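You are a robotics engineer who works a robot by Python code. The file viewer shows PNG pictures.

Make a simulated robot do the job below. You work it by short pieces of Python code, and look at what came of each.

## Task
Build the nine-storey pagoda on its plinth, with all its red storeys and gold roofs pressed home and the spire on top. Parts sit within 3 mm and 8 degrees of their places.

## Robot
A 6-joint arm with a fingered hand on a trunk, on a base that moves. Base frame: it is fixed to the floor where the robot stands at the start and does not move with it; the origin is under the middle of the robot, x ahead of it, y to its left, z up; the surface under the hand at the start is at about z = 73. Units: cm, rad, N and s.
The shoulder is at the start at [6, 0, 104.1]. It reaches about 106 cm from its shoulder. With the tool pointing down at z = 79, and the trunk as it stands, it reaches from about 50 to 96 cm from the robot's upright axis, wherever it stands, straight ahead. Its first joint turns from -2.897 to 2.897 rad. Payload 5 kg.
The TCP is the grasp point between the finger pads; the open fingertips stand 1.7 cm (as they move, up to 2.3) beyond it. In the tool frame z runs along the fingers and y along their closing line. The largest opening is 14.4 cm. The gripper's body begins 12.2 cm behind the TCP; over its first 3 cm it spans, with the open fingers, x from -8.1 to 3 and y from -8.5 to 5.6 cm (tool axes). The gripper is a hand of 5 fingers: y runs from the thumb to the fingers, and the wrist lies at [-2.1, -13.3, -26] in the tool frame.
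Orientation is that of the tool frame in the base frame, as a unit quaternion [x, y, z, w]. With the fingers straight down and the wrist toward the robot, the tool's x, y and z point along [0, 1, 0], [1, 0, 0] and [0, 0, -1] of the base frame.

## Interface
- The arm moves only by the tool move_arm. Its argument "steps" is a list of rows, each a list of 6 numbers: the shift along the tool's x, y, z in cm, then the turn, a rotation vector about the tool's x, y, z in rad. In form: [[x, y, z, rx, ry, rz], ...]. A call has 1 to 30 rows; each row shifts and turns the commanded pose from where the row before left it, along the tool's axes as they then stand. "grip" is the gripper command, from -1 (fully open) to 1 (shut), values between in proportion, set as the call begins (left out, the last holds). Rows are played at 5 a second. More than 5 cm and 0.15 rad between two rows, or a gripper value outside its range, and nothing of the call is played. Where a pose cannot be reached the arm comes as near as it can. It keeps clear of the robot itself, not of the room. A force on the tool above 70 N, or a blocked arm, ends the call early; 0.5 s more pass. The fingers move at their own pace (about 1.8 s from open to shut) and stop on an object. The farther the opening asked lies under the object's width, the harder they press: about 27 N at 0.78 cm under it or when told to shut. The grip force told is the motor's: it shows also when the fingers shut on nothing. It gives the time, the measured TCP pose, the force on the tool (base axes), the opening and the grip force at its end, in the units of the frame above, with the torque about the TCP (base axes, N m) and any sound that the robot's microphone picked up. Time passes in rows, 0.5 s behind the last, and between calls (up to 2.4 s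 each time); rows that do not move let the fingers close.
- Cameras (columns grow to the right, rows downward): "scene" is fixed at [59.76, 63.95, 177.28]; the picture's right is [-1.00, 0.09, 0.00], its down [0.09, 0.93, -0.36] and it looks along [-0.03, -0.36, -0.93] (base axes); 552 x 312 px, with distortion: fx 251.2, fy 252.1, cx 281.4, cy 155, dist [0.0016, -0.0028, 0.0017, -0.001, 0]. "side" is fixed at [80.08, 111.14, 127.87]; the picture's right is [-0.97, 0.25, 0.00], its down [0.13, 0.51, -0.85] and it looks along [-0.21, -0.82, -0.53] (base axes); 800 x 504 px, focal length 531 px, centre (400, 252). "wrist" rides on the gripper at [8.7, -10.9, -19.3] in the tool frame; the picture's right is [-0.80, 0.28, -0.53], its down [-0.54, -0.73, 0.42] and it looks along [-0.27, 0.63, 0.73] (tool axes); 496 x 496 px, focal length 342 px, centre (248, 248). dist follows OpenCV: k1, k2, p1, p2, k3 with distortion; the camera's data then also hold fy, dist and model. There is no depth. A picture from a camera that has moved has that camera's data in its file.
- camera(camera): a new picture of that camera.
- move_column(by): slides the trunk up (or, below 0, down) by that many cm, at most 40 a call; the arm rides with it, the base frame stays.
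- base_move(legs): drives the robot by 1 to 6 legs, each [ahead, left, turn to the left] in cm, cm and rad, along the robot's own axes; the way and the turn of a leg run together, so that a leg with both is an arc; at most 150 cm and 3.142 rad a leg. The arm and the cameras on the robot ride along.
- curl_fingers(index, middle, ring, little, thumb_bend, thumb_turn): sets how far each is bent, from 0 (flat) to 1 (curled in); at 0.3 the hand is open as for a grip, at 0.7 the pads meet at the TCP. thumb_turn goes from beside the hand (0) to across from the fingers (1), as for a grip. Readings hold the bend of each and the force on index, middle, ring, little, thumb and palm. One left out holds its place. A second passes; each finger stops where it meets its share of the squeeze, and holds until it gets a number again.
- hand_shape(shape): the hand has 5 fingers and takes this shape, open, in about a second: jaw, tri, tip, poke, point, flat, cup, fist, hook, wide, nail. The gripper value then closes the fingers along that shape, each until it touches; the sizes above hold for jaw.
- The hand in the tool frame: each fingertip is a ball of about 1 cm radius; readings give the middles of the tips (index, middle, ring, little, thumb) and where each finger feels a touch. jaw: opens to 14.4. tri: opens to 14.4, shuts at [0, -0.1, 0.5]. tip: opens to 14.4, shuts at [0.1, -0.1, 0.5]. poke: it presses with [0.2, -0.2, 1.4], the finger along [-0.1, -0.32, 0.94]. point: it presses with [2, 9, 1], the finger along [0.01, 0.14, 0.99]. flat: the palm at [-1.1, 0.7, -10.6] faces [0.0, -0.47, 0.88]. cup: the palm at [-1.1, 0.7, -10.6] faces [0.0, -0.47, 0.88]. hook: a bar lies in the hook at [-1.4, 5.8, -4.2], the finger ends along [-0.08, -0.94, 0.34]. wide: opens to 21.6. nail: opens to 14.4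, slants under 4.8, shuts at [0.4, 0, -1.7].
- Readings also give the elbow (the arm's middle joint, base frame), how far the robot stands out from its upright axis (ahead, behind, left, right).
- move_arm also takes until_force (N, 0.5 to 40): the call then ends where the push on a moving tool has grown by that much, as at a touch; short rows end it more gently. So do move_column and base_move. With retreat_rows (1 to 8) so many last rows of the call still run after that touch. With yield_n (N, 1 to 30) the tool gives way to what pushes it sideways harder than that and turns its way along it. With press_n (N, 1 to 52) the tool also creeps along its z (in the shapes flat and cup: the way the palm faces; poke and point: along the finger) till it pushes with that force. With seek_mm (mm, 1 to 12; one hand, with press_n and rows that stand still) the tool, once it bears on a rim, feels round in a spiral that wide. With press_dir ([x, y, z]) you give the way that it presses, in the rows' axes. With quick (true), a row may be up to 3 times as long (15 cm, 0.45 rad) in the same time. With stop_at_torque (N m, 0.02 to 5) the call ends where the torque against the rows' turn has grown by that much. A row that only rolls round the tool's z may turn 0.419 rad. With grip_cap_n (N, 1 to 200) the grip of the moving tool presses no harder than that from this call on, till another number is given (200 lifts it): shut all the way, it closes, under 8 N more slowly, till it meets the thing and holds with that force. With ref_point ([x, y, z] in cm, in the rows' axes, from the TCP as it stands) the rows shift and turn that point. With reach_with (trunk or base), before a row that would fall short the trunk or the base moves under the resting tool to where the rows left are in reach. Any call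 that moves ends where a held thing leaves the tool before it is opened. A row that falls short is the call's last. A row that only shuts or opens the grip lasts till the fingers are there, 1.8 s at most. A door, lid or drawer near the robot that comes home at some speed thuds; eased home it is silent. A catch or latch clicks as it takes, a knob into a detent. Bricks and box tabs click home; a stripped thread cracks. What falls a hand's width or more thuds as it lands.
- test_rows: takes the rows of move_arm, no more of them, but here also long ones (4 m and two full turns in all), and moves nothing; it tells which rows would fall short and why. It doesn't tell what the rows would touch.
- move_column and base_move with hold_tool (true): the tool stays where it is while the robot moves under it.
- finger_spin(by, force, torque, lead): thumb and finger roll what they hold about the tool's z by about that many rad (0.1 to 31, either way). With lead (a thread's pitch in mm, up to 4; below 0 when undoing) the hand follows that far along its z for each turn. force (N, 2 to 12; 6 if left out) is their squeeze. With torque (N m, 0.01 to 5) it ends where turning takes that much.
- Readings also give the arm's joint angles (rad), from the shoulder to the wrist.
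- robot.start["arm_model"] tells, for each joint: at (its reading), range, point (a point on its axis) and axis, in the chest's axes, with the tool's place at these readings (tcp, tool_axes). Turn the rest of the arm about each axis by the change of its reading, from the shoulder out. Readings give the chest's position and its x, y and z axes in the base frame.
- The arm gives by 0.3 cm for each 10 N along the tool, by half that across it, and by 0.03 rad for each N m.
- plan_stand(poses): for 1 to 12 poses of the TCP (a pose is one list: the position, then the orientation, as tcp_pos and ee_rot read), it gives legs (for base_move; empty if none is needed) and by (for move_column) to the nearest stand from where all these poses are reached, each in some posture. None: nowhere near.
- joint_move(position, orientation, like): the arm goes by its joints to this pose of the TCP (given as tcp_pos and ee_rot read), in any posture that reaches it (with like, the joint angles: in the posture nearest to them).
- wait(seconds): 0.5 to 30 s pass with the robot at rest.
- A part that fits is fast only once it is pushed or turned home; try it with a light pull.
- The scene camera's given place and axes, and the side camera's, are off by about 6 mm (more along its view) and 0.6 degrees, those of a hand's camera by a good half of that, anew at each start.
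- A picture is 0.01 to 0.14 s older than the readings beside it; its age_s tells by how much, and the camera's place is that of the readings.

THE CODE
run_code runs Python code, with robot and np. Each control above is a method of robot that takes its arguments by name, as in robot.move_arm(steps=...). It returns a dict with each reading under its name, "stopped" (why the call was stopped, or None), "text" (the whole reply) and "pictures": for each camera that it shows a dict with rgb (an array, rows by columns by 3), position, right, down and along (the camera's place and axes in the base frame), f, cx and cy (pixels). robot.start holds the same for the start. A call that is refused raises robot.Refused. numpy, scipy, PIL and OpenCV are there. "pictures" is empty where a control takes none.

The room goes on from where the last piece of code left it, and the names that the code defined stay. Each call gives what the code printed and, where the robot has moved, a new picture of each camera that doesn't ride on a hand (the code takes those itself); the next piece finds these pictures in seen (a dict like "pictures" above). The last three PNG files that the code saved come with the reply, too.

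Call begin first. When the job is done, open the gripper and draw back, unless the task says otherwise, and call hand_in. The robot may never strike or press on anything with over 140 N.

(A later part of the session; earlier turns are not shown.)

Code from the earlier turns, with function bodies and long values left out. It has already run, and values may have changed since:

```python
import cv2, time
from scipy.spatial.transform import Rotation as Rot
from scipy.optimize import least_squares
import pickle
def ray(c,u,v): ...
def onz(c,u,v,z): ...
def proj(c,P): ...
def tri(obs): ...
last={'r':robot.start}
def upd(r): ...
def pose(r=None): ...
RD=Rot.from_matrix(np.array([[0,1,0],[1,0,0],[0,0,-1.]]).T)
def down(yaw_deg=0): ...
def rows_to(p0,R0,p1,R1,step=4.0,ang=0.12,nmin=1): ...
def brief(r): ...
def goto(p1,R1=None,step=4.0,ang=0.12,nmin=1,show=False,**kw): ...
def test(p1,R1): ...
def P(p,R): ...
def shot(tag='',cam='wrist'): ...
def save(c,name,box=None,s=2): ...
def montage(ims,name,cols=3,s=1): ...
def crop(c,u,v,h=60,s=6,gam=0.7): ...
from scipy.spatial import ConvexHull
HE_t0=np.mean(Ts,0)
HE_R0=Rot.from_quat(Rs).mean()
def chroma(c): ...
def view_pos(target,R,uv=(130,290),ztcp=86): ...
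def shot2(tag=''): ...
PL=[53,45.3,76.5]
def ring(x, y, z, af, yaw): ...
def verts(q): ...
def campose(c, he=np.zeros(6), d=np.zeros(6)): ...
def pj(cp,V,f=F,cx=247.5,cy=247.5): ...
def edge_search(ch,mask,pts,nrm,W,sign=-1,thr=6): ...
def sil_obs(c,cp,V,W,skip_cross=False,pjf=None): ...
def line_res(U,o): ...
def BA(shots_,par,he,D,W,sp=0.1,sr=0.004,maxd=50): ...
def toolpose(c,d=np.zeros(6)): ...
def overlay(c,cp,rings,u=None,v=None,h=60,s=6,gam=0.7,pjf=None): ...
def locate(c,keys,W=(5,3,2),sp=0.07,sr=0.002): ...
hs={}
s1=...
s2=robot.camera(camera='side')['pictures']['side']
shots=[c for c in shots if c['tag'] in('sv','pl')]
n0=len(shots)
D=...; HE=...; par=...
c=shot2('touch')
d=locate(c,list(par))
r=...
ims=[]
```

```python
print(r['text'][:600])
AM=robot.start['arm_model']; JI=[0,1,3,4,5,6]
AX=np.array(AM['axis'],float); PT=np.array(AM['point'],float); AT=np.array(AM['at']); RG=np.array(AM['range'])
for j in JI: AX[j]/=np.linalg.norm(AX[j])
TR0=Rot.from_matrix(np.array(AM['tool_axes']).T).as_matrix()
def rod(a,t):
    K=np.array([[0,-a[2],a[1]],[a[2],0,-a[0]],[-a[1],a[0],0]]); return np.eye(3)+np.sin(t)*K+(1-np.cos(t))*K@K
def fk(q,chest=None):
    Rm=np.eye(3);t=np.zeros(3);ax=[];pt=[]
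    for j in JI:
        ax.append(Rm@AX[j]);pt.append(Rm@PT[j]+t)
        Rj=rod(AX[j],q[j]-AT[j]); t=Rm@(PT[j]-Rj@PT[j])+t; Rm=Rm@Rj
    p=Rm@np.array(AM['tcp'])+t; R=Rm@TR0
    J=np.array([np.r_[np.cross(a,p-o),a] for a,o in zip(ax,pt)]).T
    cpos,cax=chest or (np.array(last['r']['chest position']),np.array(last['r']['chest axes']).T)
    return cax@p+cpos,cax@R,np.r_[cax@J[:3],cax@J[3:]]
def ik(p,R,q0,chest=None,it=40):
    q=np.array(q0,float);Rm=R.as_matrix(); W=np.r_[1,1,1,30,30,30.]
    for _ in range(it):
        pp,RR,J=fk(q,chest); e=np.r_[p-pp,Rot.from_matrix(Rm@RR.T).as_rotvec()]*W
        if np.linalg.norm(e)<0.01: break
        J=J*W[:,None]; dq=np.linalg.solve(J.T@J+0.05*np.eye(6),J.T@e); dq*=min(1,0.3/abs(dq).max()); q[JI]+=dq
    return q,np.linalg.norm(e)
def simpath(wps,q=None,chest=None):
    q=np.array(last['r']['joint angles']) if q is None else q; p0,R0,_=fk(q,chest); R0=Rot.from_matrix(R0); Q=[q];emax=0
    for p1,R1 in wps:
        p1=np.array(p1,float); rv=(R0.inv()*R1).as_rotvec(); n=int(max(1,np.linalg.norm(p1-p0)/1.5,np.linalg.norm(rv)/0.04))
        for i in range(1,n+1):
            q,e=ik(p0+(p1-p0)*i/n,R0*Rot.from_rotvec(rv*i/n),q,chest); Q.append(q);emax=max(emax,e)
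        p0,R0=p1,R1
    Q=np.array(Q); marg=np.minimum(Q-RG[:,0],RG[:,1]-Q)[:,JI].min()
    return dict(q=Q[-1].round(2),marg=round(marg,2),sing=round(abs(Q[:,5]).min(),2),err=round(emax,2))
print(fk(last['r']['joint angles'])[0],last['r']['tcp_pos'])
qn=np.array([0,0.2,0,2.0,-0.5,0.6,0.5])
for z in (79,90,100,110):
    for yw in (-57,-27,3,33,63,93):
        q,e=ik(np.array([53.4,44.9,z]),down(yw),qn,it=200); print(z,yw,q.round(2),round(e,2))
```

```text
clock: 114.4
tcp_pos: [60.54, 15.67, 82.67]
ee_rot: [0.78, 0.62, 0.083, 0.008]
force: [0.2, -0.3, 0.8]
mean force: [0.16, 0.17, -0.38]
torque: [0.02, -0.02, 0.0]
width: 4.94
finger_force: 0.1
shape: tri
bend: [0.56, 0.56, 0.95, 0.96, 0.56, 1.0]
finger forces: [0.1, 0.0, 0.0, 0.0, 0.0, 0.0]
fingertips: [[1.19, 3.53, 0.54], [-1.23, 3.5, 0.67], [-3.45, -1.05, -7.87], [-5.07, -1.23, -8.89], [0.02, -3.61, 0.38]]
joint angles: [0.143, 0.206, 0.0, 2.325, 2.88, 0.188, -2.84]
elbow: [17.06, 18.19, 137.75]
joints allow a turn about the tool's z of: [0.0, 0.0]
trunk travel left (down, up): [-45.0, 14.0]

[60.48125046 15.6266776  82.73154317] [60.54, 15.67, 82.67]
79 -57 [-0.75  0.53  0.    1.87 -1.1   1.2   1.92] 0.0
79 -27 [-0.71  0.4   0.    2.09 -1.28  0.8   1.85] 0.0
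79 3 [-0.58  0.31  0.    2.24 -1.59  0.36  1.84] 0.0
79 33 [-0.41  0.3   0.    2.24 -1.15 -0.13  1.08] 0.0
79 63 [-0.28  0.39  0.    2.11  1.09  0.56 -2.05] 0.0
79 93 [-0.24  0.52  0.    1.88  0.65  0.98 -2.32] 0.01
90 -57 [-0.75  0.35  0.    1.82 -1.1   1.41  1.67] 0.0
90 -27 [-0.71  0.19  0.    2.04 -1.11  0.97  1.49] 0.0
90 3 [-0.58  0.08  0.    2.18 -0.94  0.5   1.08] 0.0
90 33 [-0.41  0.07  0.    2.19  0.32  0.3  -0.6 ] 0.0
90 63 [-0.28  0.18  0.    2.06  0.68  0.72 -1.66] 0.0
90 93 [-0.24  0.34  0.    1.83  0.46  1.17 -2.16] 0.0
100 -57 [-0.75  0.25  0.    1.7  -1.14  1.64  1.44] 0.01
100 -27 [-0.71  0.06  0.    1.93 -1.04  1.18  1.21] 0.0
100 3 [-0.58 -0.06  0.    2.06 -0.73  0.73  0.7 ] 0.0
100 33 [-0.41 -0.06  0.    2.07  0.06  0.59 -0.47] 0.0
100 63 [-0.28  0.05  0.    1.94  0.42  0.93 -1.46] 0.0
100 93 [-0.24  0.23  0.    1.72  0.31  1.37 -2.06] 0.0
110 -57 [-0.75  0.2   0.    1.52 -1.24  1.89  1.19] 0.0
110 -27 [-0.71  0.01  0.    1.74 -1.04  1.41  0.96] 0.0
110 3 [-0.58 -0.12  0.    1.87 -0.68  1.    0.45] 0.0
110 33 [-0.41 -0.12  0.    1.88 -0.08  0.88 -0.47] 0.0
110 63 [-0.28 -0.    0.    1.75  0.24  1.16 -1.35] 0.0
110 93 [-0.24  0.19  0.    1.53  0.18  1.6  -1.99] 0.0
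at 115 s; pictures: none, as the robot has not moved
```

```python
r=upd(robot.move_column(by=10)); print(brief(r))
q,e=ik(np.array([63,20,95.]),down(-40),qn,it=200); print(q.round(2),e)
r=upd(robot.joint_move(position=[63,20,95],orientation=[float(x) for x in down(-40).as_quat()],like=[float(x) for x in q])); print(brief(r),r['joint angles'])
r=upd(robot.move_column(by=-10)); print(brief(r),r['trunk travel left (down, up)'])
class Halt(Exception): pass
def extra(r):
    known=('clock','tcp_pos','ee_rot','force','mean force','torque','width','finger_force','shape','bend','finger forces','fingertips','joint angles','elbow','trunk travel','robot x','stands out','chest')
    return ' | '.join(l for l in r['text'].split('\n') if l.strip() and not l.startswith(known))
def go(p1,R1=None,step=3.0,ang=0.1,nmin=1,show=False,tol=0.9,**kw):
    p0,R0=pose()
    if R1 is None: R1=R0
    s=simpath([(p1,R1)])
    if s['marg']<0.04 or s['sing']<0.2 or s['err']>0.1: raise Halt(f'path {s}')
    r=goto(p1,R1,step,ang,nmin,**kw)
    p,R=pose()
    if show: print(brief(r),extra(r))
    if r['stopped'] or np.linalg.norm(p-p1)>tol or (R*R1.inv()).magnitude()>0.03: raise Halt('miss '+brief(r)+extra(r))
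    return r
go([63,20,78],down(-40),show=True); go([63,20,75.3],down(-40),show=True)
r=upd(robot.move_arm(steps=[[0,0,0.1,0,0,0]]*12,until_force=2.5)); print(brief(r),extra(r))
r=upd(robot.wait(seconds=0.5)); print(brief(r),r['finger forces'])
c=shot2('touch'); d=locate(c,list(par)); print(toolpose(c,d)[0],toolpose(c)[0])
if r['tcp_pos'][2]>74.2:
  for i in range(2):
    r=upd(robot.move_arm(steps=[[0,0,0.1,0,0,0],[0]*6,[0]*6])); print(brief(r),extra(r),r['finger forces'],r['fingertips'][:2],r['fingertips'][4])
go([63,20,84],down(-40),show=True)
```

```text
p=[60.52 15.6  92.67] yaw=-13.6 z=[ 0.14   0.09  -0.986] F=[-0.2, -0.2, 0.0] T=[0.03, -0.02, -0.02] w=4.94 ff=0.0 stop=None
[-0.16  0.29  0.    2.05 -1.16  0.67  1.47] 0.0006393429082056312
p=[63.06 20.   95.  ] yaw=-39.8 z=[-0.001 -0.003 -1.   ] F=[0.8, -0.3, -0.4] T=[0.02, 0.03, 0.0] w=4.95 ff=0.0 stop=None [-0.155, 0.283, 0.0, 2.054, -1.154, 0.667, 1.464]
p=[62.91 19.94 85.06] yaw=-39.8 z=[-0.002 -0.001 -1.   ] F=[0.7, 0.6, 0.2] T=[0.01, 0.0, -0.05] w=4.95 ff=0.0 stop=None [-45.0, 14.0]
p=[63.16 19.9  77.91] yaw=-40.2 z=[ 0.001 -0.002 -1.   ] F=[0.4, 0.4, -0.1] T=[0.0, 0.0, -0.01] w=4.95 ff=0.1 stop=None joints allow a turn about the tool's z of: [3.142, -0.524]
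p=[62.96 20.1  75.31] yaw=-40.3 z=[ 0.001 -0.002 -1.   ] F=[-0.1, -0.7, 0.3] T=[0.01, -0.04, -0.03] w=4.95 ff=0.0 stop=None joints allow a turn about the tool's z of: [3.142, -0.349]
p=[62.89 20.07 74.72] yaw=-40.2 z=[ 0.001 -0.002 -1.   ] F=[-0.7, -0.5, 0.5] T=[-0.01, 0.02, 0.0] w=5.03 ff=0.0 stop=stopped in row 9: the force on the tool changed by as much as was asked; the commanded pose now lies on the row's line, as far along as the tool got touch: [-, -, -, -, [0.56, -4.09, 1.81]] | joints allow a turn about the tool's z of: [3.142, -0.349] | stopped in row 9: the force on the tool changed by as much as was asked; the commanded pose now lies on the row's line, as far along as the tool got
p=[62.89 20.08 74.72] yaw=-40.3 z=[ 0.001 -0.002 -1.   ] F=[0.4, -0.4, 0.7] T=[0.02, 0.02, -0.02] w=5.03 ff=0.1 stop=None [0.1, 0.1, 0.0, 0.0, 0.4, 0.0]
[62.87775284 20.04501063 74.77788201] [62.91683898 20.02553083 74.8514638 ]
p=[62.98 20.09 74.87] yaw=-39.8 z=[-0.003  0.001 -1.   ] F=[0.5, -0.4, 1.9] T=[0.03, 0.03, 0.01] w=5.05 ff=0.0 stop=None touch: [[1.78, 3.48, 1.69], -, -, -, [0.5, -4.13, 1.72]] | joints allow a turn about the tool's z of: [2.967, -0.349] [1.0, 0.0, 0.0, 0.0, 1.5, 0.1] [[1.19, 3.53, 0.54], [-1.23, 3.5, 0.67]] [0.01, -3.58, 0.34]
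p=[63.   20.07 74.86] yaw=-39.7 z=[-0.003  0.001 -1.   ] F=[-0.2, -0.6, 4.3] T=[0.11, 0.01, 0.05] w=5.09 ff=0.1 stop=None touch: [[1.8, 3.62, 1.73], -, -, -, [0.54, -4.08, 1.72]] | joints allow a turn about the tool's z of: [2.967, -0.349] [1.1, 0.2, 0.0, 0.1, 3.5, 0.0] [[1.19, 3.53, 0.54], [-1.23, 3.5, 0.67]] [-0.07, -3.71, 0.36]
p=[62.98 20.05 83.8 ] yaw=-40.2 z=[-0.002 -0.001 -1.   ] F=[-0.7, -0.8, 0.4] T=[-0.01, 0.0, -0.02] w=5.08 ff=0.1 stop=None joints allow a turn about the tool's z of: [3.142, -0.524]
at 134 s; pictures: scene, side
```

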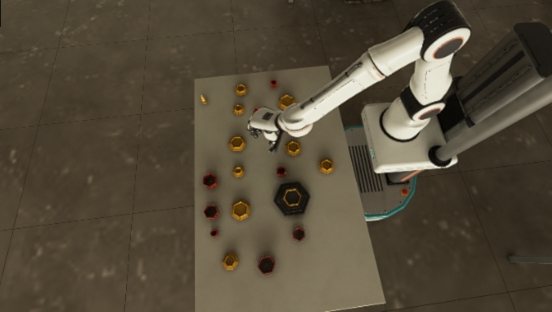

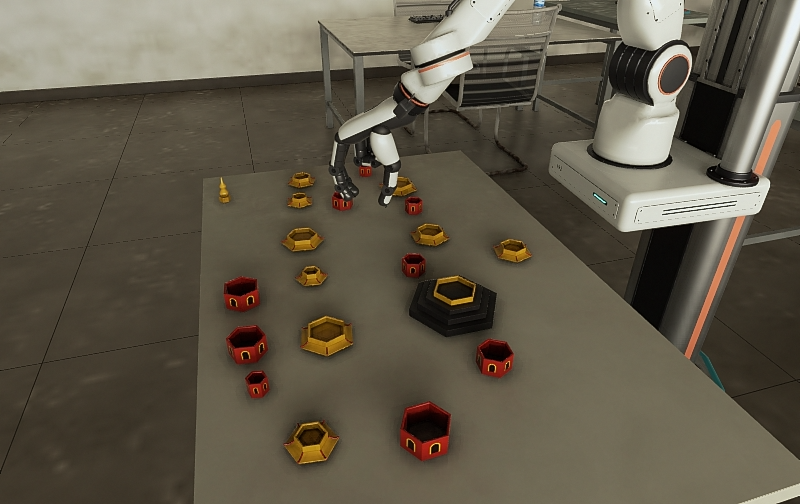

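```python
ZT=73.02
CT=(HE_t0+HE[:3],(Rot.from_rotvec(HE[3:])*HE_R0).as_matrix())   # camera in the tool frame
def handmask(tips,shape='tri'):
    m=np.zeros((496,496),np.uint8); U=pj(CT,np.array(tips)+[0,0,0.25]); I=lambda a:tuple(int(round(x)) for x in a)
    cv2.fillPoly(m,[np.array([(257,362),(266,316),(297,270),(330,250),(326,175),(348,150),(385,150),(496,203),(496,496),(480,496),(415,368),(305,436),(285,445),(255,425)])],1)
    fs=[(U[0],(335,183))]+([(U[1],(345,215))] if shape=='tri' else [(np.array([290,305.]),(345,215))])
    for u,b in fs:
        cv2.line(m,I(u),I(u+[33,-62]),1,32); cv2.line(m,I(u+[14,-30]),I(u+[33,-62]),1,40); cv2.line(m,I(u+[33,-62]),b,1,44)
    cv2.line(m,I(U[4]+[0,1]),I(U[4]+[60,23]),1,42); cv2.line(m,I(U[4]+[-2,10]),I(U[4]+[60,30]),1,36)
    return m>0
def snap(tag=''):
    c=shot2(tag); shots.pop(); r=last['r']
    if r['shape']!='jaw': c['mask']=handmask(r['fingertips'],r['shape'])
    p0,R0=toolpose(c); pf,Rf,_=fk(r['joint angles'])
    c['d0']=np.r_[(c['tcp']-p0)/2,(Rot.from_quat(c['q'])*R0.inv()).as_rotvec()/2]; c['fk']=(pf,Rot.from_matrix(Rf)); c['w']=r['width']
    log.append(c); return c
log=[]
onTable={k for k in par}
def locate(c,keys=None,W=(4,2.5,2),sp=0.055,sr=0.0017,maxd=60):
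    d0=c.get('d0',np.zeros(6)); d=d0.copy(); keys=onTable if keys is None else keys
    for w in W:
        cp=campose(c,HE,d); ob=[]
        for k in keys:
            if np.linalg.norm(cp[0]-np.r_[par[k][:2],74])>maxd: continue
            V=verts(par[k]); o=sil_obs(c,cp,V,w,skip_cross=k[0]=='r')
            if len(o)>=8: ob.append((V,np.array(o)))
        if not ob: break
        def res(d):
            cp=campose(c,HE,d); r=np.concatenate([line_res(pj(cp,V),o) for V,o in ob])/0.5
            r=np.sign(r)*np.sqrt(np.log1p(r**2))*0.6
            return np.r_[r,(d-d0)/np.r_[[sp]*3,[sr]*3]]
        d=least_squares(res,d,x_scale=np.r_[[.1]*3,[.003]*3]).x
    c['d']=d; return d
def G(w): return float(np.clip(1-2*w/14.4,-1,1))
def nudge(dp,drv=(0,0,0),n=1,**kw):
    # shift/turn in base axes
    p,R=pose(); row=[float(x) for x in np.r_[R.inv().apply(dp),R.inv().apply(drv)]/n]
    return upd(robot.move_arm(steps=[row]*n,**kw))
def align(p1,R1,it=3,tolp=0.06,tolr=0.004):
    for i in range(it+1):
        c=snap('al'); pt,Rt=toolpose(c,locate(c)); e=np.array(p1)-pt; er=(R1*Rt.inv()).as_rotvec()
        print('  err',e.round(2),(er*1e3).round(0),'fk-true',(c['fk'][0]-pt).round(2))
        if (abs(e[:2]).max()<tolp and abs(e[2])<0.12 and abs(er).max()<tolr) or i==it: break
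        if np.linalg.norm(e)>1.2: raise Halt('far')
        nudge(e,er)
    return c,pt,Rt
q=par['sA']; Rg=down(q[2]-60)
print(simpath([([63,30,88],down(-35)),([q[0],q[1],88],Rg),([q[0],q[1],75.5],Rg)]))
go([63,30,88],down(-35),grip=G(8)); go([q[0],q[1],88],Rg); go([q[0],q[1],79],Rg,show=True)
c,pt,Rt=align([q[0],q[1],79],Rg)
def showmask(c):
    im=c['rgb'].copy(); cs,_=cv2.findContours(c['mask'].astype(np.uint8),cv2.RETR_LIST,cv2.CHAIN_APPROX_NONE); cv2.drawContours(im,cs,-1,(0,120,255),1); return {'rgb':im}
V=verts(q); save(overlay(showmask(c),campose(c,HE,c['d']),[V[:6],V[6:]],240,325,h=125,s=4),'a.png',s=1)
```

```text
{'q': array([-0.85,  1.07,  0.  ,  1.  , -1.08,  1.19,  1.35]), 'marg': np.float64(0.5), 'sing': np.float64(0.65), 'err': np.float64(0.0)}
p=[65.59 69.45 79.14] yaw=-24.3 z=[ 0.002  0.004 -1.   ] F=[0.5, 2.0, 0.8] T=[-0.02, 0.0, 0.03] w=7.94 ff=0.0 stop=None joints allow a turn about the tool's z of: [0.349, -0.873]
  err [ 0.19 -0.06 -0.07] [-3.  2. -3.] fk-true [0.07 0.09 0.08]
  err [-0.07 -0.04 -0.07] [4. 1. 4.] fk-true [0.06 0.09 0.1 ]
  err [0.11 0.06 0.06] [ 5. -1. -4.] fk-true [0.06 0.08 0.07]
  err [-0.03 -0.02 -0.08] [-3. -0. -3.] fk-true [0.06 0.16 0.06]
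at 141 s; pictures: scene, side, a.png
```

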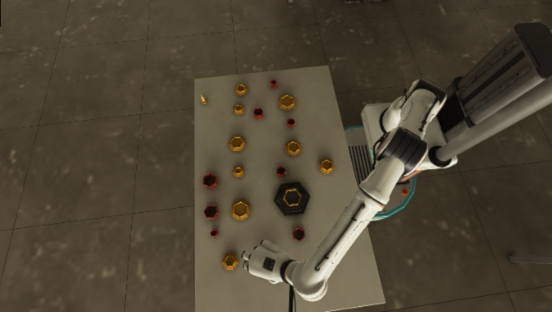

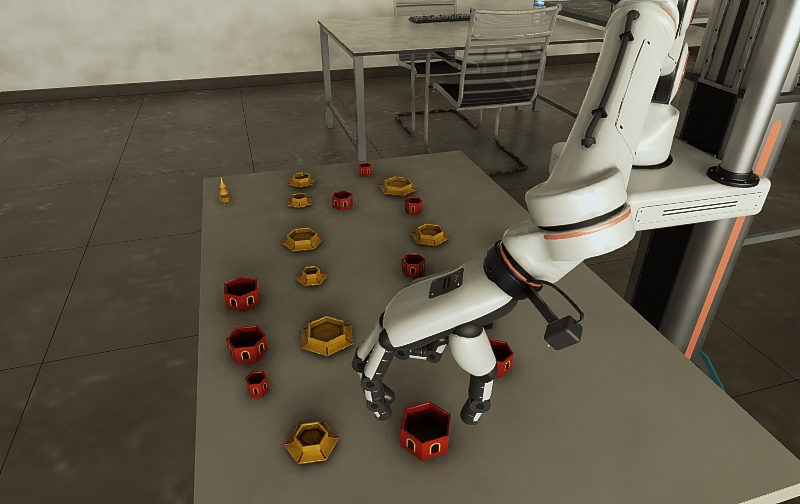

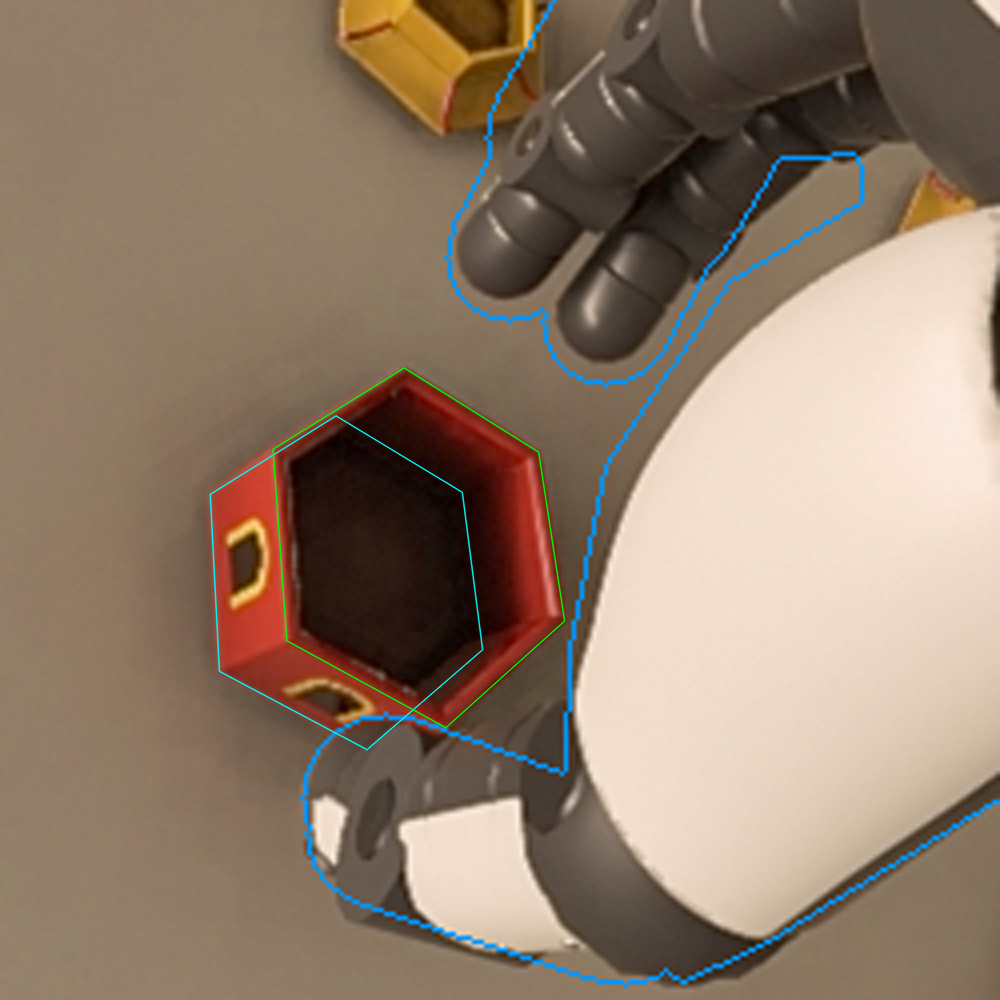

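```python
def handmask(tips,shape='tri'):
    m=np.zeros((496,496),np.uint8); U=pj(CT,np.array(tips)+[0,0,0.25]); I=lambda a:tuple(int(round(x)) for x in a)
    cv2.fillPoly(m,[np.array([(257,362),(266,316),(297,270),(330,250),(326,175),(348,150),(385,150),(496,203),(496,496),(480,496),(415,368),(305,440),(285,449),(255,425)])],1)
    fs=[(U[0],(335,183))]+([(U[1],(345,225))] if shape=='tri' else [(np.array([290,305.]),(345,215))])
    for u,b in fs:
        cv2.line(m,I(u),I(u+[33,-58]),1,29); cv2.line(m,I(u+[14,-30]),I(u+[33,-62]),1,38); cv2.line(m,I(u+[33,-58]),b,1,46)
    cv2.line(m,I(U[4]+[0,1]),I(U[4]+[50,8]),1,42); cv2.line(m,I(U[4]+[-2,12]),I(U[4]+[60,32]),1,38)
    return m>0
def dz(d,step=0.5,**kw):
    n=int(max(1,np.ceil(abs(d)/step))); return nudge([0,0,d],n=n,**kw)
r=dz(-(pt[2]-(ZT+2.45)),step=0.5,until_force=4); print(brief(r),extra(r))
c,pt,Rt=align([q[0],q[1],ZT+2.45],Rg,it=1,tolp=0.1,tolr=0.007)
r=upd(robot.move_arm(steps=[[0]*6],grip=G(6.3))); print(brief(r),r['finger forces'])
r=upd(robot.move_arm(steps=[[0]*6]*2,grip=1)); print(brief(r),extra(r),r['finger forces'],r['fingertips'])
c0=snap('grip'); d=locate(c0,onTable-{'sA'}); print(toolpose(c0,d)[0])
r=dz(1.5,0.5); r=dz(8,2); print(brief(r),extra(r),r['finger forces'],r['fingertips'])
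onTable.discard('sA')
c1=snap('held')
V=verts(q)
montage([overlay(showmask(c0),campose(c0,HE,c0['d']),[V[:6],V[6:]],240,325,h=75,s=5),crop(c1,240,325,75,5)],'a.png',2)
```

```text
p=[65.85 69.27 75.24] yaw=-24.4 z=[-0.     0.004 -1.   ] F=[0.2, -0.3, -0.5] T=[-0.01, -0.01, -0.02] w=7.94 ff=0.1 stop=None joints allow a turn about the tool's z of: [0.349, -0.873]
  err [-0.15  0.09  0.08] [-4.  2. -3.] fk-true [-0.02  0.07  0.06]
  err [ 0.02 -0.05  0.  ] [-3. -0.  6.] fk-true [0.02 0.12 0.13]
p=[65.7  69.38 75.47] yaw=-24.9 z=[-0.003  0.001 -1.   ] F=[0.7, 0.9, 0.2] T=[0.01, 0.0, -0.01] w=6.42 ff=0.1 stop=None [0.1, 0.1, 0.1, 0.0, 0.1, 0.0]
p=[65.7  69.38 75.46] yaw=-24.9 z=[-0.003  0.001 -1.   ] F=[1.2, -0.7, -0.5] T=[0.03, 0.0, 0.03] w=5.4 ff=27.1 stop=None touch: [[1.14, 2.92, 0.46], [-1.32, 2.95, 0.46], -, -, [-0.02, -2.85, 0.37]] | joints allow a turn about the tool's z of: [0.349, -0.873] [11.3, 11.2, 0.1, 0.0, 22.4, 0.0] [[1.25, 3.58, 0.52], [-1.25, 3.5, 0.57], [-3.44, -1.04, -8.32], [-5.08, -1.16, -9.2], [-0.07, -3.73, 0.46]]
[65.6761914  69.33361532 75.44295642]
p=[65.57 69.43 84.96] yaw=-24.9 z=[-0.002  0.003 -1.   ] F=[0.1, 0.3, 0.5] T=[-0.01, 0.04, -0.02] w=5.24 ff=27.4 stop=None touch: [[1.26, 2.88, 0.5], [-1.36, 2.77, 0.45], -, -, [-0.05, -2.99, 0.47]] | joints allow a turn about the tool's z of: [0.349, -0.873] [12.1, 12.1, 0.0, 0.1, 24.0, 0.1] [[1.25, 3.58, 0.52], [-1.25, 3.5, 0.57], [-3.59, -0.62, -9.29], [-5.37, -0.81, -10.02], [-0.07, -3.73, 0.46]]
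at 148 s; pictures: scene, side, a.png
```

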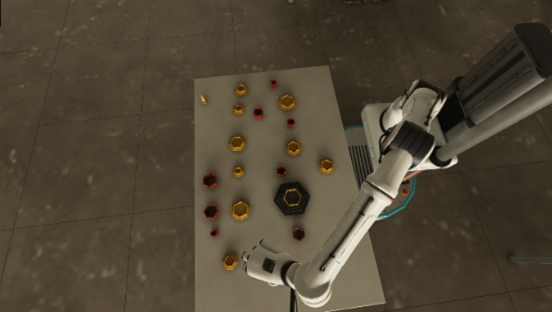

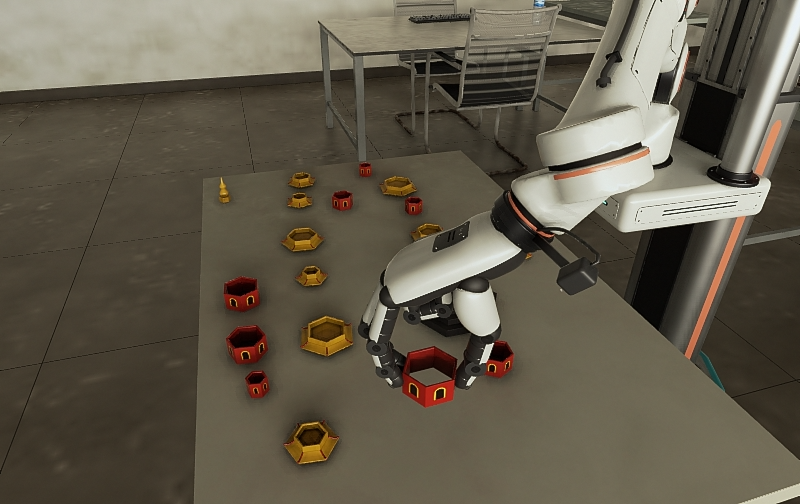

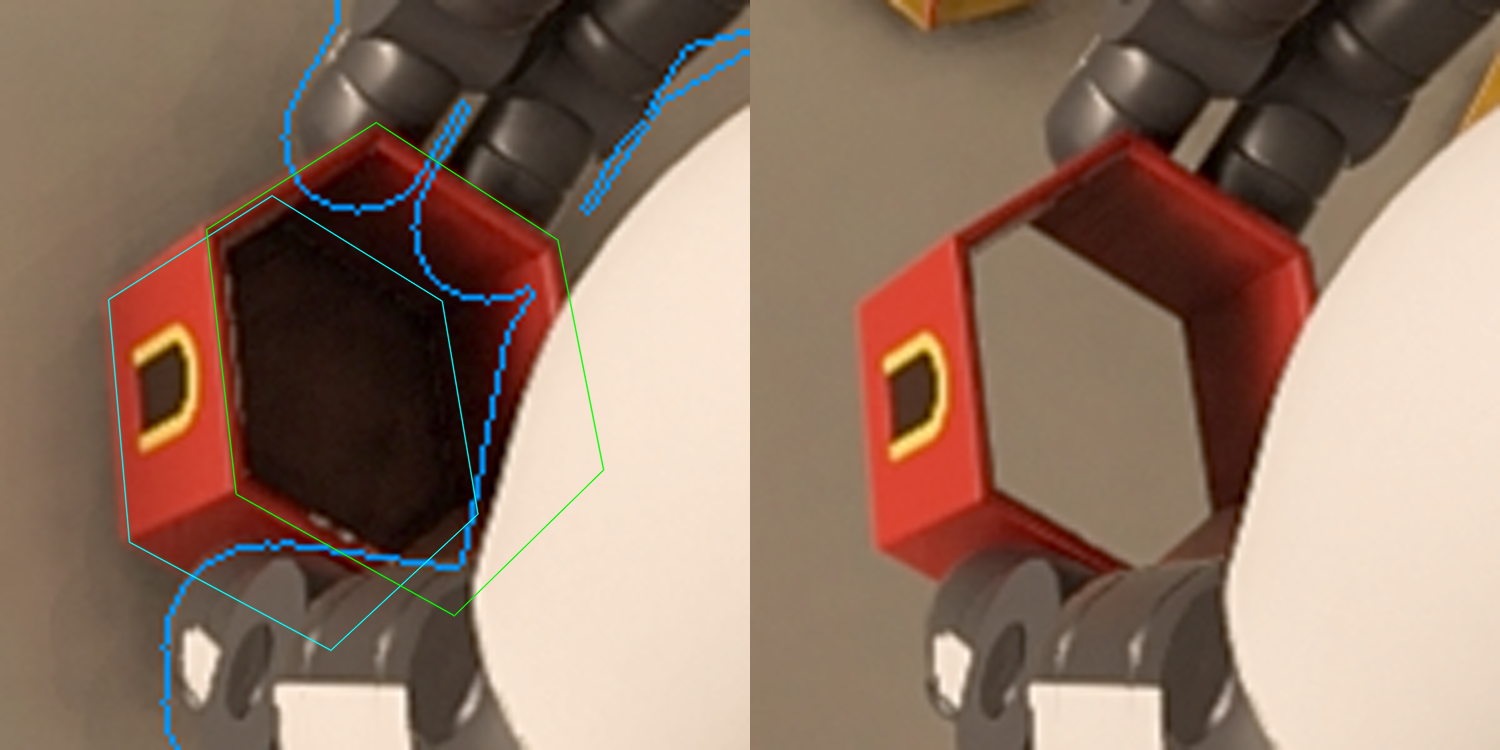

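```python
def thumbmask(tips):
    m=np.zeros((496,496),np.uint8); U=pj(CT,np.array(tips)+[0,0,0.25]); I=lambda a:tuple(int(round(x)) for x in a)
    cv2.fillPoly(m,[np.array([(258,362),(267,316),(297,270),(330,250),(326,175),(348,150),(385,150),(496,203),(496,496),(480,496),(415,368),(305,440),(285,449),(255,425)])],1)
    cv2.line(m,I(U[4]+[2,1]),I(U[4]+[50,6]),1,41); cv2.line(m,I(U[4]+[-2,12]),I(U[4]+[60,32]),1,38)
    return m>0
RP=Rot.from_matrix(RD.as_matrix().T)   # part frame (z up, x = a flat's normal) in the tool frame, nominal
def part_T(x): return np.array(x[:3]),Rot.from_rotvec(x[3:6])*RP
def seg_obs(c,U,pairs,cen,W,sign,mask,inside=None,thr=6,ch=None):
    out=[]
    for a,b in pairs:
        L=np.linalg.norm(U[b]-U[a])
        if L<6: continue
        n=max(1,int((L-4)/2)); fr=(2+(L-4)*(np.arange(n)+.5)/n)/L
        pts=U[a]+fr[:,None]*(U[b]-U[a]); t=(U[b]-U[a])/L; nr=np.array([t[1],-t[0]])
        if nr@(U[a]-cen)<0: nr=-nr; a,b=b,a
        E,ok=edge_search(chroma(c) if ch is None else ch,mask,pts,np.tile(nr,(n,1)),W,sign,thr)
        if inside is not None: ok&=np.array([inside(p) for p in pts])
        out+=[(a,b,e[0],e[1]) for e in E[ok]]
    return out
def inpoly(U,m=2):
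    P_=U.astype(np.float32); return lambda p:cv2.pointPolygonTest(P_,(float(p[0]),float(p[1])),True)>m
def rp(o): return [(o+i,o+(i+1)%6) for i in range(6)]
def storey_local(af,h,t=0.25,ch=0.2):
    return np.r_[ring(0,0,0,af,0),ring(0,0,h,af,0),ring(0,0,0,af-2*t,0),ring(0,0,h-ch,af-2*t,0)]
def fit_held_storey(c,af,h,x0,sig=(.5,.5,.07,.02,.02,.1),free=False,t=0.25,ch=0.2):
    mask=thumbmask(c['tips']); x0=np.r_[x0,t,ch]; x=x0.copy(); sg=np.r_[sig,(.1,.2) if free else (1e-3,1e-3)]
    def U_(x):
        p,R=part_T(x); return pj(CT,p+R.apply(storey_local(af,h,x[6],x[7])))
    for W in (5,3,2,2):
        U=U_(x); hv=ConvexHull(U[:12]).vertices
        o=seg_obs(c,U,list(zip(hv,np.roll(hv,-1))),U[:12].mean(0),W,-1,mask)
        o+=seg_obs(c,U,rp(12),U[12:18].mean(0),min(W,3),1,mask,inpoly(U[18:24]))
        if W<4: o+=seg_obs(c,U,rp(18),U[18:24].mean(0),2,1,mask,inpoly(U[12:18]))
        o=np.array(o)
        def res(x):
            r=line_res(U_(x),o)/0.5; r=np.sign(r)*np.sqrt(np.log1p(r**2))*0.6
            return np.r_[r,(x-x0)/sg]
        s=least_squares(res,x,x_scale=sg); x=s.x
    sd=np.sqrt(np.diag(np.linalg.inv(s.jac.T@s.jac)))
    return x,sd,np.median(abs(line_res(U_(x),o))),o
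x,sd,mad,o=fit_held_storey(c1,5.77,3.1,[0,0,2.43,0,0,0],free=True); print(x.round(3),sd.round(3),mad,len(o))
def show_held(c,x,L,o=None,h=75,s=5):
    p,R=part_T(x); V=p+R.apply(L); im=overlay(c,CT,[V[i:i+6] for i in range(0,len(V),6)],240,325,h=h,s=s)
    if o is not None:
        for e in o: cv2.circle(im,(int((e[2]-240+h+.5)*s),int((e[3]-325+h+.5)*s)),1,(255,255,0),-1)
    return im
im1=show_held(c1,x,storey_local(5.77,3.1,x[6],x[7]),o)
pl=par['plinth']; RPL=down(pl[2]-60)
go([pl[0],pl[1],85],RPL,show=True)
c2=snap('held'); x2,sd,mad,o=fit_held_storey(c2,5.77,3.1,[0,0,2.43,0,0,0],free=True); print(x2.round(3),sd.round(3),mad,len(o))
montage([im1,show_held(c2,x2,storey_local(5.77,3.1,x2[6],x2[7]),o)],'a.png',2); save(c2,'b.png')
```

```text
[-0.1   -0.047  2.471  0.007 -0.015  0.007  0.261  0.177] [0.021 0.028 0.047 0.01  0.008 0.007 0.029 0.052] 0.07294190629250691 142
p=[53.31 44.8  85.  ] yaw=-27.3 z=[ 0.005 -0.001 -1.   ] F=[0.1, -0.1, -0.5] T=[0.01, 0.01, 0.02] w=5.2 ff=27.4 stop=None touch: [[1.2, 2.95, 0.5], [-1.27, 2.87, 0.45], -, -, [-0.01, -2.91, 0.46]] | joints allow a turn about the tool's z of: [2.793, -0.698]
[ 0.018 -0.217  2.503  0.015 -0.006  0.012  0.285  0.205] [0.024 0.03  0.05  0.011 0.01  0.007 0.032 0.058] 0.16186443510097348 121
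at 151 s; pictures: scene, side, a.png, b.png
```

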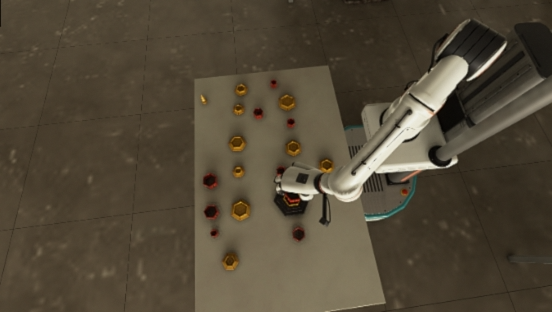

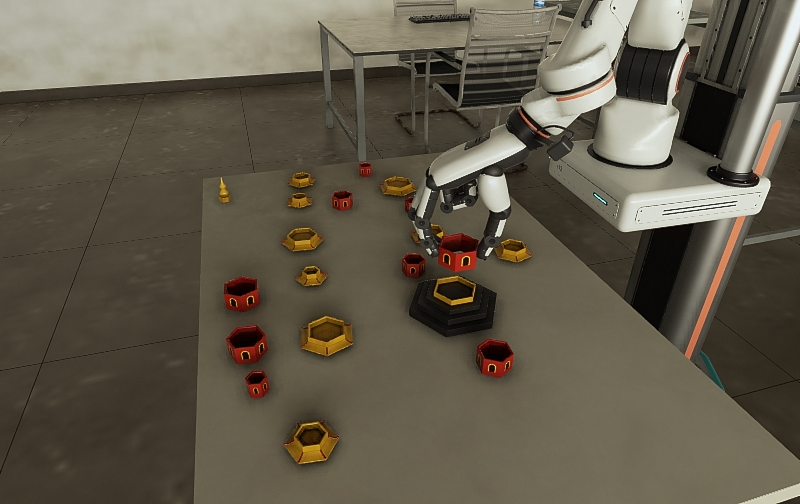

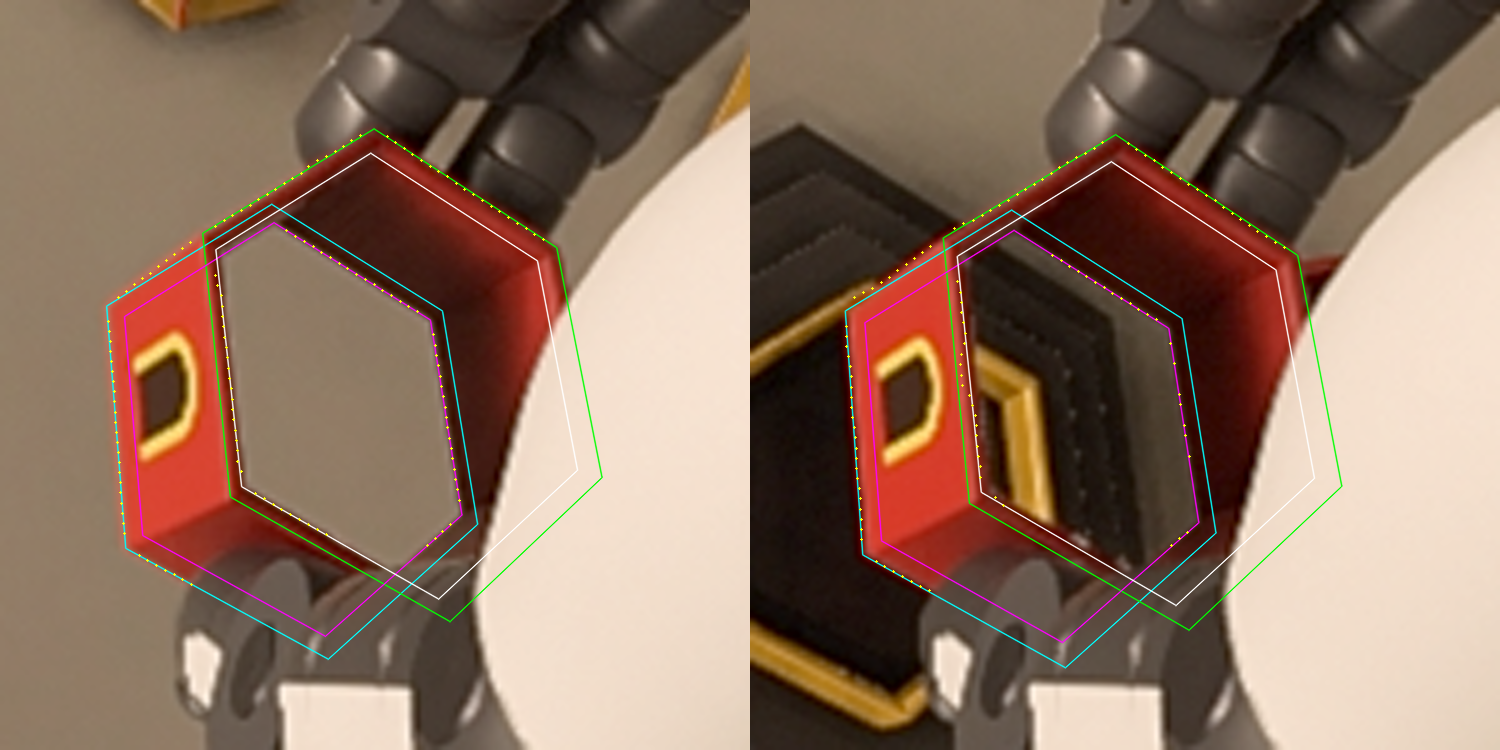

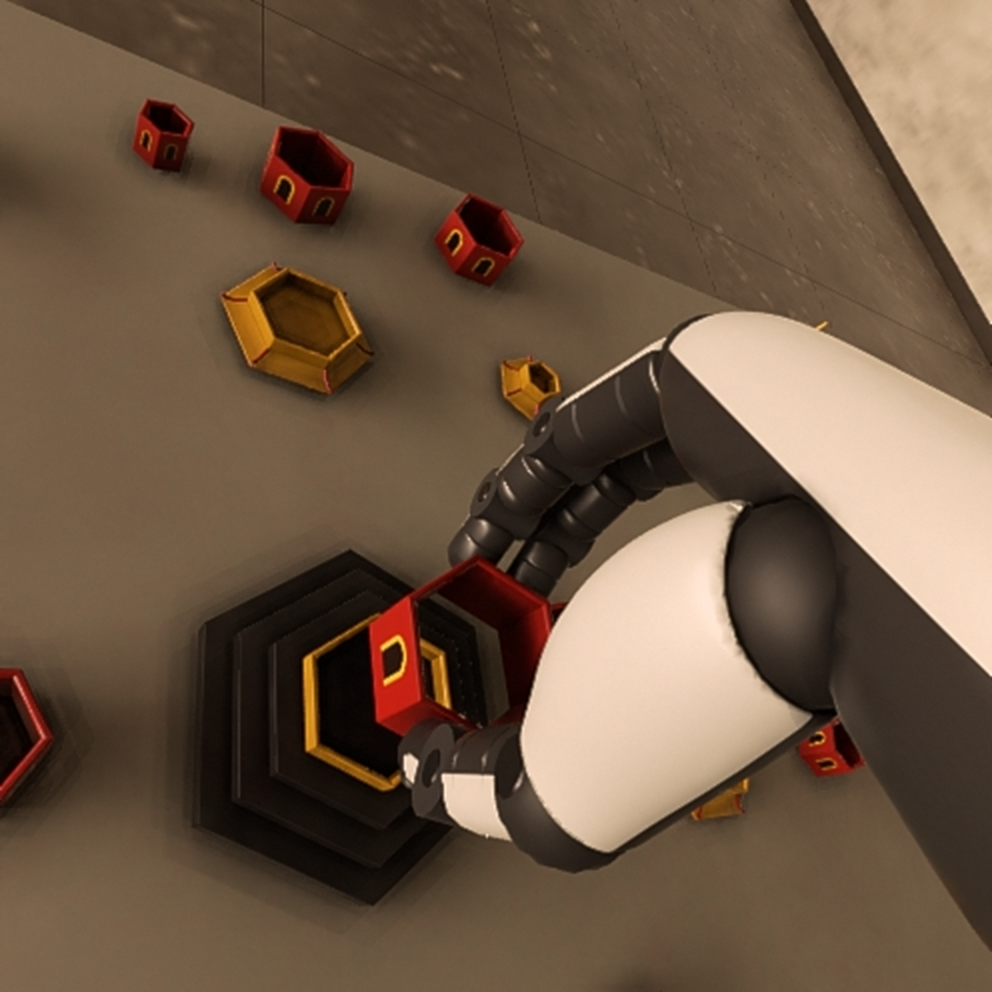

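```python
def redch(c):
    if 'chr' not in c: im=c['rgb'].astype(float); c['chr']=im[...,0]-1.25*im[...,1]
    return c['chr']
def goldch(c):
    if 'chg' not in c: im=c['rgb'].astype(float); c['chg']=1.3*(im[...,1]-1.25*im[...,2])
    return c['chg']
def fit_held_storey(c,af,h,x0,sig=(.5,.5,.06,.02,.02,.1),free=False,t=0.26,ch=0.18):
    mask=thumbmask(c['tips']); x0=np.r_[x0[:6],t,ch]; x=x0.copy(); sg=np.r_[sig,(.1,.2) if free else (1e-3,1e-3)]; C=redch(c)
    def U_(x):
        p,R=part_T(x); return pj(CT,p+R.apply(storey_local(af,h,x[6],x[7])))
    for W in (5,3,2,2):
        U=U_(x); hv=ConvexHull(U[:12]).vertices
        o=seg_obs(c,U,list(zip(hv,np.roll(hv,-1))),U[:12].mean(0),W,-1,mask,ch=C)
        o+=seg_obs(c,U,rp(12),U[12:18].mean(0),min(W,3),-1,mask,inpoly(U[18:24]),ch=C) if False else []
        o+=seg_obs(c,U,rp(12),U[12:18].mean(0),min(W,3),1,mask,inpoly(U[18:24]),ch=C)
        if W<4: o+=seg_obs(c,U,rp(18),U[18:24].mean(0),2,1,mask,inpoly(U[12:18]),ch=C)
        o=np.array(o)
        def res(x):
            r=line_res(U_(x),o)/0.5; r=np.sign(r)*np.sqrt(np.log1p(r**2))*0.6
            return np.r_[r,(x-x0)/sg]
        s=least_squares(res,x,x_scale=sg); x=s.x
    sd=np.sqrt(np.diag(np.linalg.inv(s.jac.T@s.jac)))
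    return x,sd,np.median(abs(line_res(U_(x),o))),o
def add_held_mask(c,x,L,grow=3):
    p,R=part_T(x); U=pj(CT,p+R.apply(L)); m=np.zeros((496,496),np.uint8)
    cv2.fillConvexPoly(m,U[ConvexHull(U).vertices].round().astype(np.int32),1)
    c['mask']=c['mask']|(cv2.dilate(m,np.ones((grow,grow),np.uint8))>0)
def held_world(c,x):
    pt,Rt=toolpose(c,c['d']); p,R=part_T(x); return pt+Rt.apply(p),Rt*R
xh=np.array([0,0,2.47,0,0,0.])
def meas():
    c=snap('ins'); x,sd,mad,o=fit_held_storey(c,5.77,3.1,xh); add_held_mask(c,x,storey_local(5.77,3.1)); locate(c)
    pw,Rw=held_world(c,x); er=(Rot.from_euler('z',pl[2]-60,degrees=True)*Rw.inv()).as_rotvec()
    print('inhand',x[:6].round(3),'mad',mad.round(2),'part',pw.round(2),'err',(pl[:2]-pw[:2]).round(2),(er*1e3).round(0))
    return c,x,pw,er
print(RP.as_matrix().round(2))
c,x,pw,er=meas()
```

```text
[[ 0.  1.  0.]
 [ 1.  0.  0.]
 [ 0.  0. -1.]]
inhand [-2.000e-03 -1.970e-01  2.546e+00  2.000e-02 -9.000e-03  1.200e-02] mad 0.13 part [53.17 44.93 82.46] err [ 0.23 -0.05] [ -1. -17.   8.]
at 151 s; pictures: none, as the robot has not moved
```

```python
np.set_printoptions(suppress=True,linewidth=170)
nudge(np.r_[pl[:2]-pw[:2],-3],er*[.5,.5,1],n=3); c,x,pw,er=meas()
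nudge(np.r_[pl[:2]-pw[:2],77.5-pw[2]],er*[.5,.5,1],n=4); c,x,pw,er=meas(); print(brief(last['r']))
V=verts(pl)
montage([show_held(c,x,storey_local(5.77,3.1)[:12]),overlay(c,campose(c,HE,c['d']),[V[:6],V[6:]],240,325,h=75,s=5)],'a.png',2)
s=robot.camera(camera='side')['pictures']['side']; save(s,'b.png',(400,230,520,330),8)
```

```text
inhand [ 0.004 -0.216  2.534  0.03  -0.01   0.015] mad 0.16 part [53.57 44.86 79.44] err [-0.17  0.02] [  2. -22.  10.]
inhand [-0.017 -0.218  2.514  0.034 -0.002 -0.008] mad 0.15 part [53.49 44.82 77.71] err [-0.09  0.05] [-11.  -8. -24.]
p=[53.57 44.84 80.13] yaw=-26.3 z=[ 0.024 -0.001 -1.   ] F=[-0.6, 0.3, -1.6] T=[0.01, 0.02, 0.01] w=5.13 ff=26.6 stop=None
at 153 s; pictures: scene, side, a.png, b.png
```

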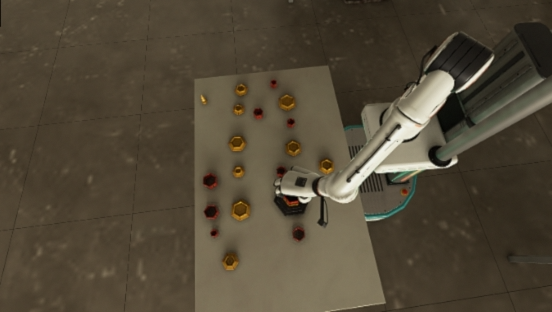

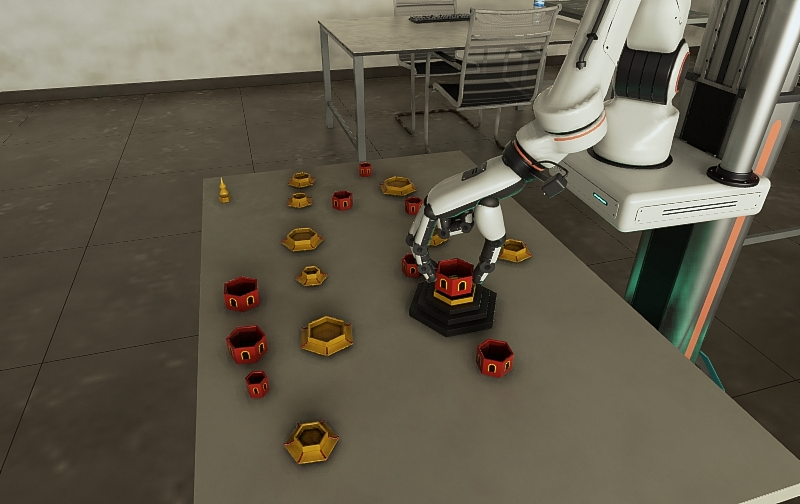

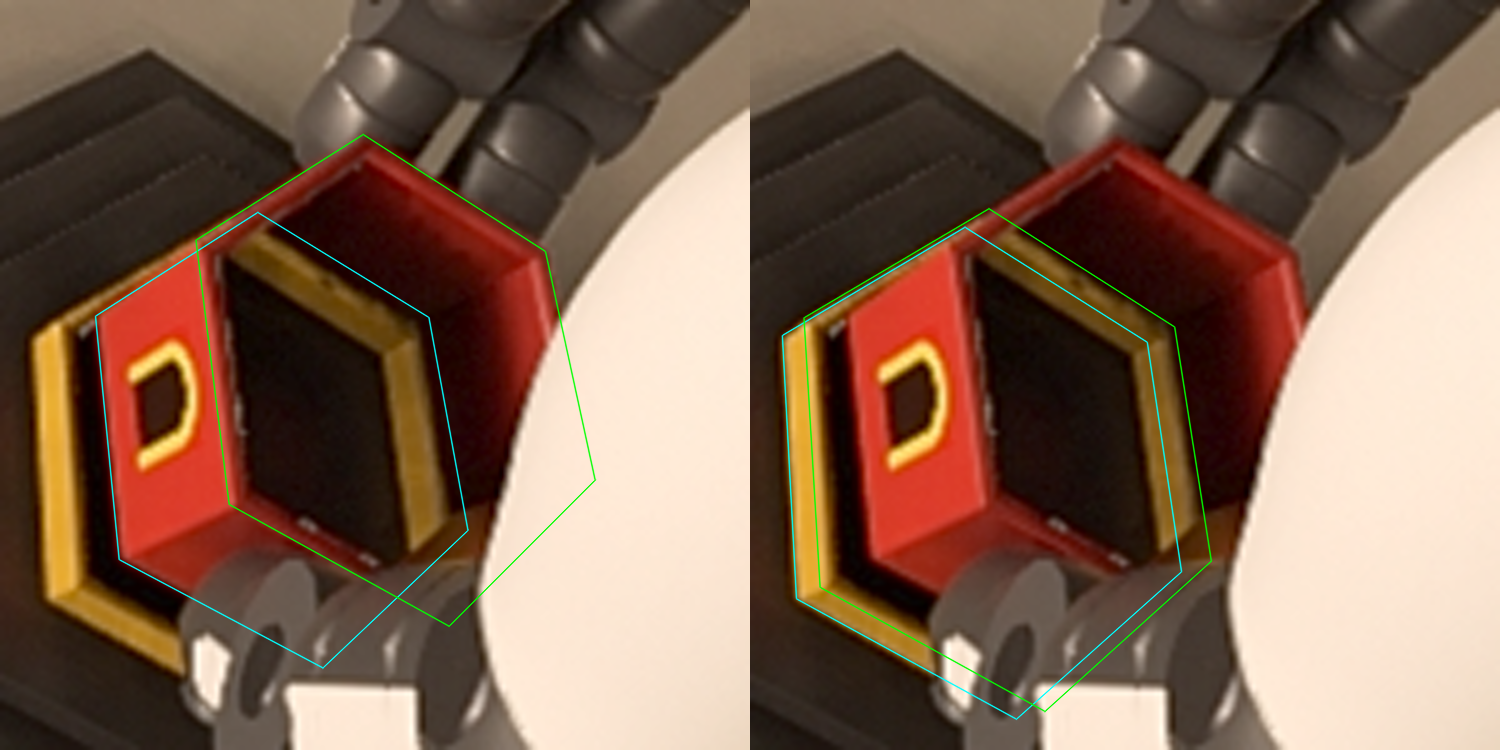

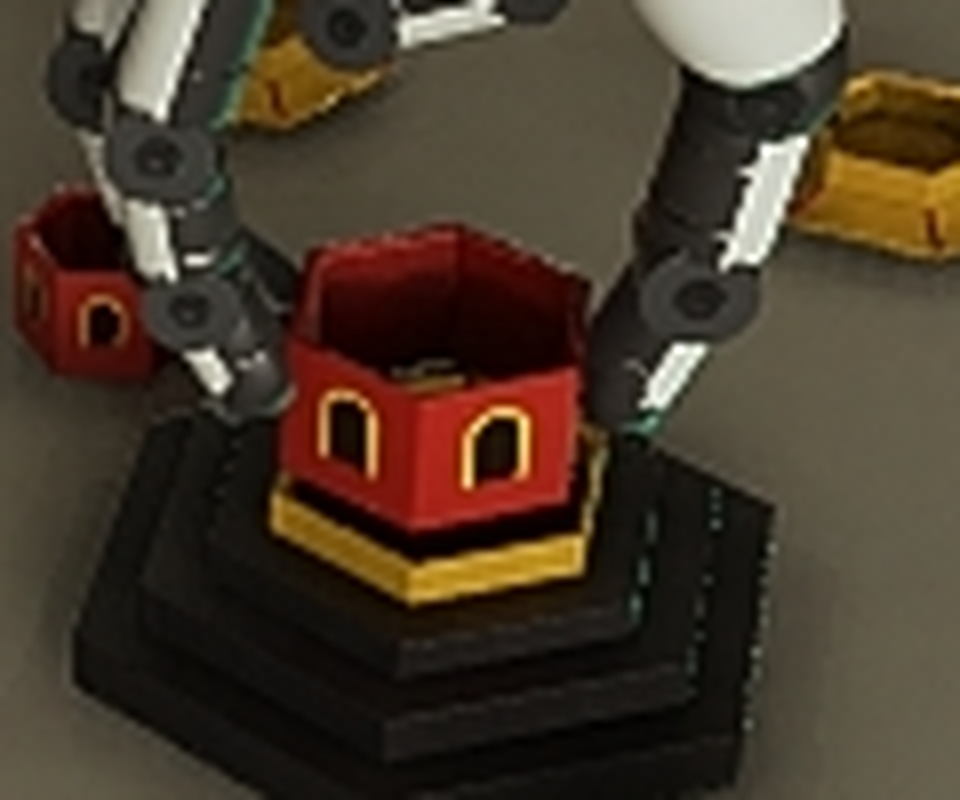

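```python
nudge([-0.07,0.04,-0.2],[-0.005,0,-0.008])
r=dz(-1.6,0.1,until_force=4); print(brief(r),extra(r),r['finger forces'])
c,x,pw,er=meas()
montage([show_held(c,x,storey_local(5.77,3.1)[:12]),overlay(c,campose(c,HE,c['d']),[V[:6],V[6:]],240,325,h=75,s=5)],'a.png',2)
s=robot.camera(camera='side')['pictures']['side']; save(s,'b.png',(400,230,520,330),6)
```

```text
p=[53.44 44.8  79.  ] yaw=-26.7 z=[ 0.023 -0.002 -1.   ] F=[2.6, -0.6, 1.0] T=[0.05, 0.03, 0.01] w=5.12 ff=27.3 stop=stopped in row 13: the force on the tool changed by as much as was asked; the commanded pose now lies on the row's line, as far along as the tool got touch: [[1.31, 2.86, 0.54], [-1.15, 2.95, 0.5], -, -, [0.07, -2.95, 0.4]] | joints allow a turn about the tool's z of: [2.793, -0.698] | heard: snap | stopped in row 13: the force on the tool changed by as much as was asked; the commanded pose now lies on the row's line, as far along as the tool got [12.4, 12.6, 0.0, 0.0, 23.1, 0.0]
inhand [-0.125  0.173  2.49  -0.05  -0.041  0.009] mad 0.37 part [53.6  44.64 76.4 ] err [-0.2   0.23] [62. 48. -2.]
at 156 s; pictures: scene, side, a.png, b.png
```

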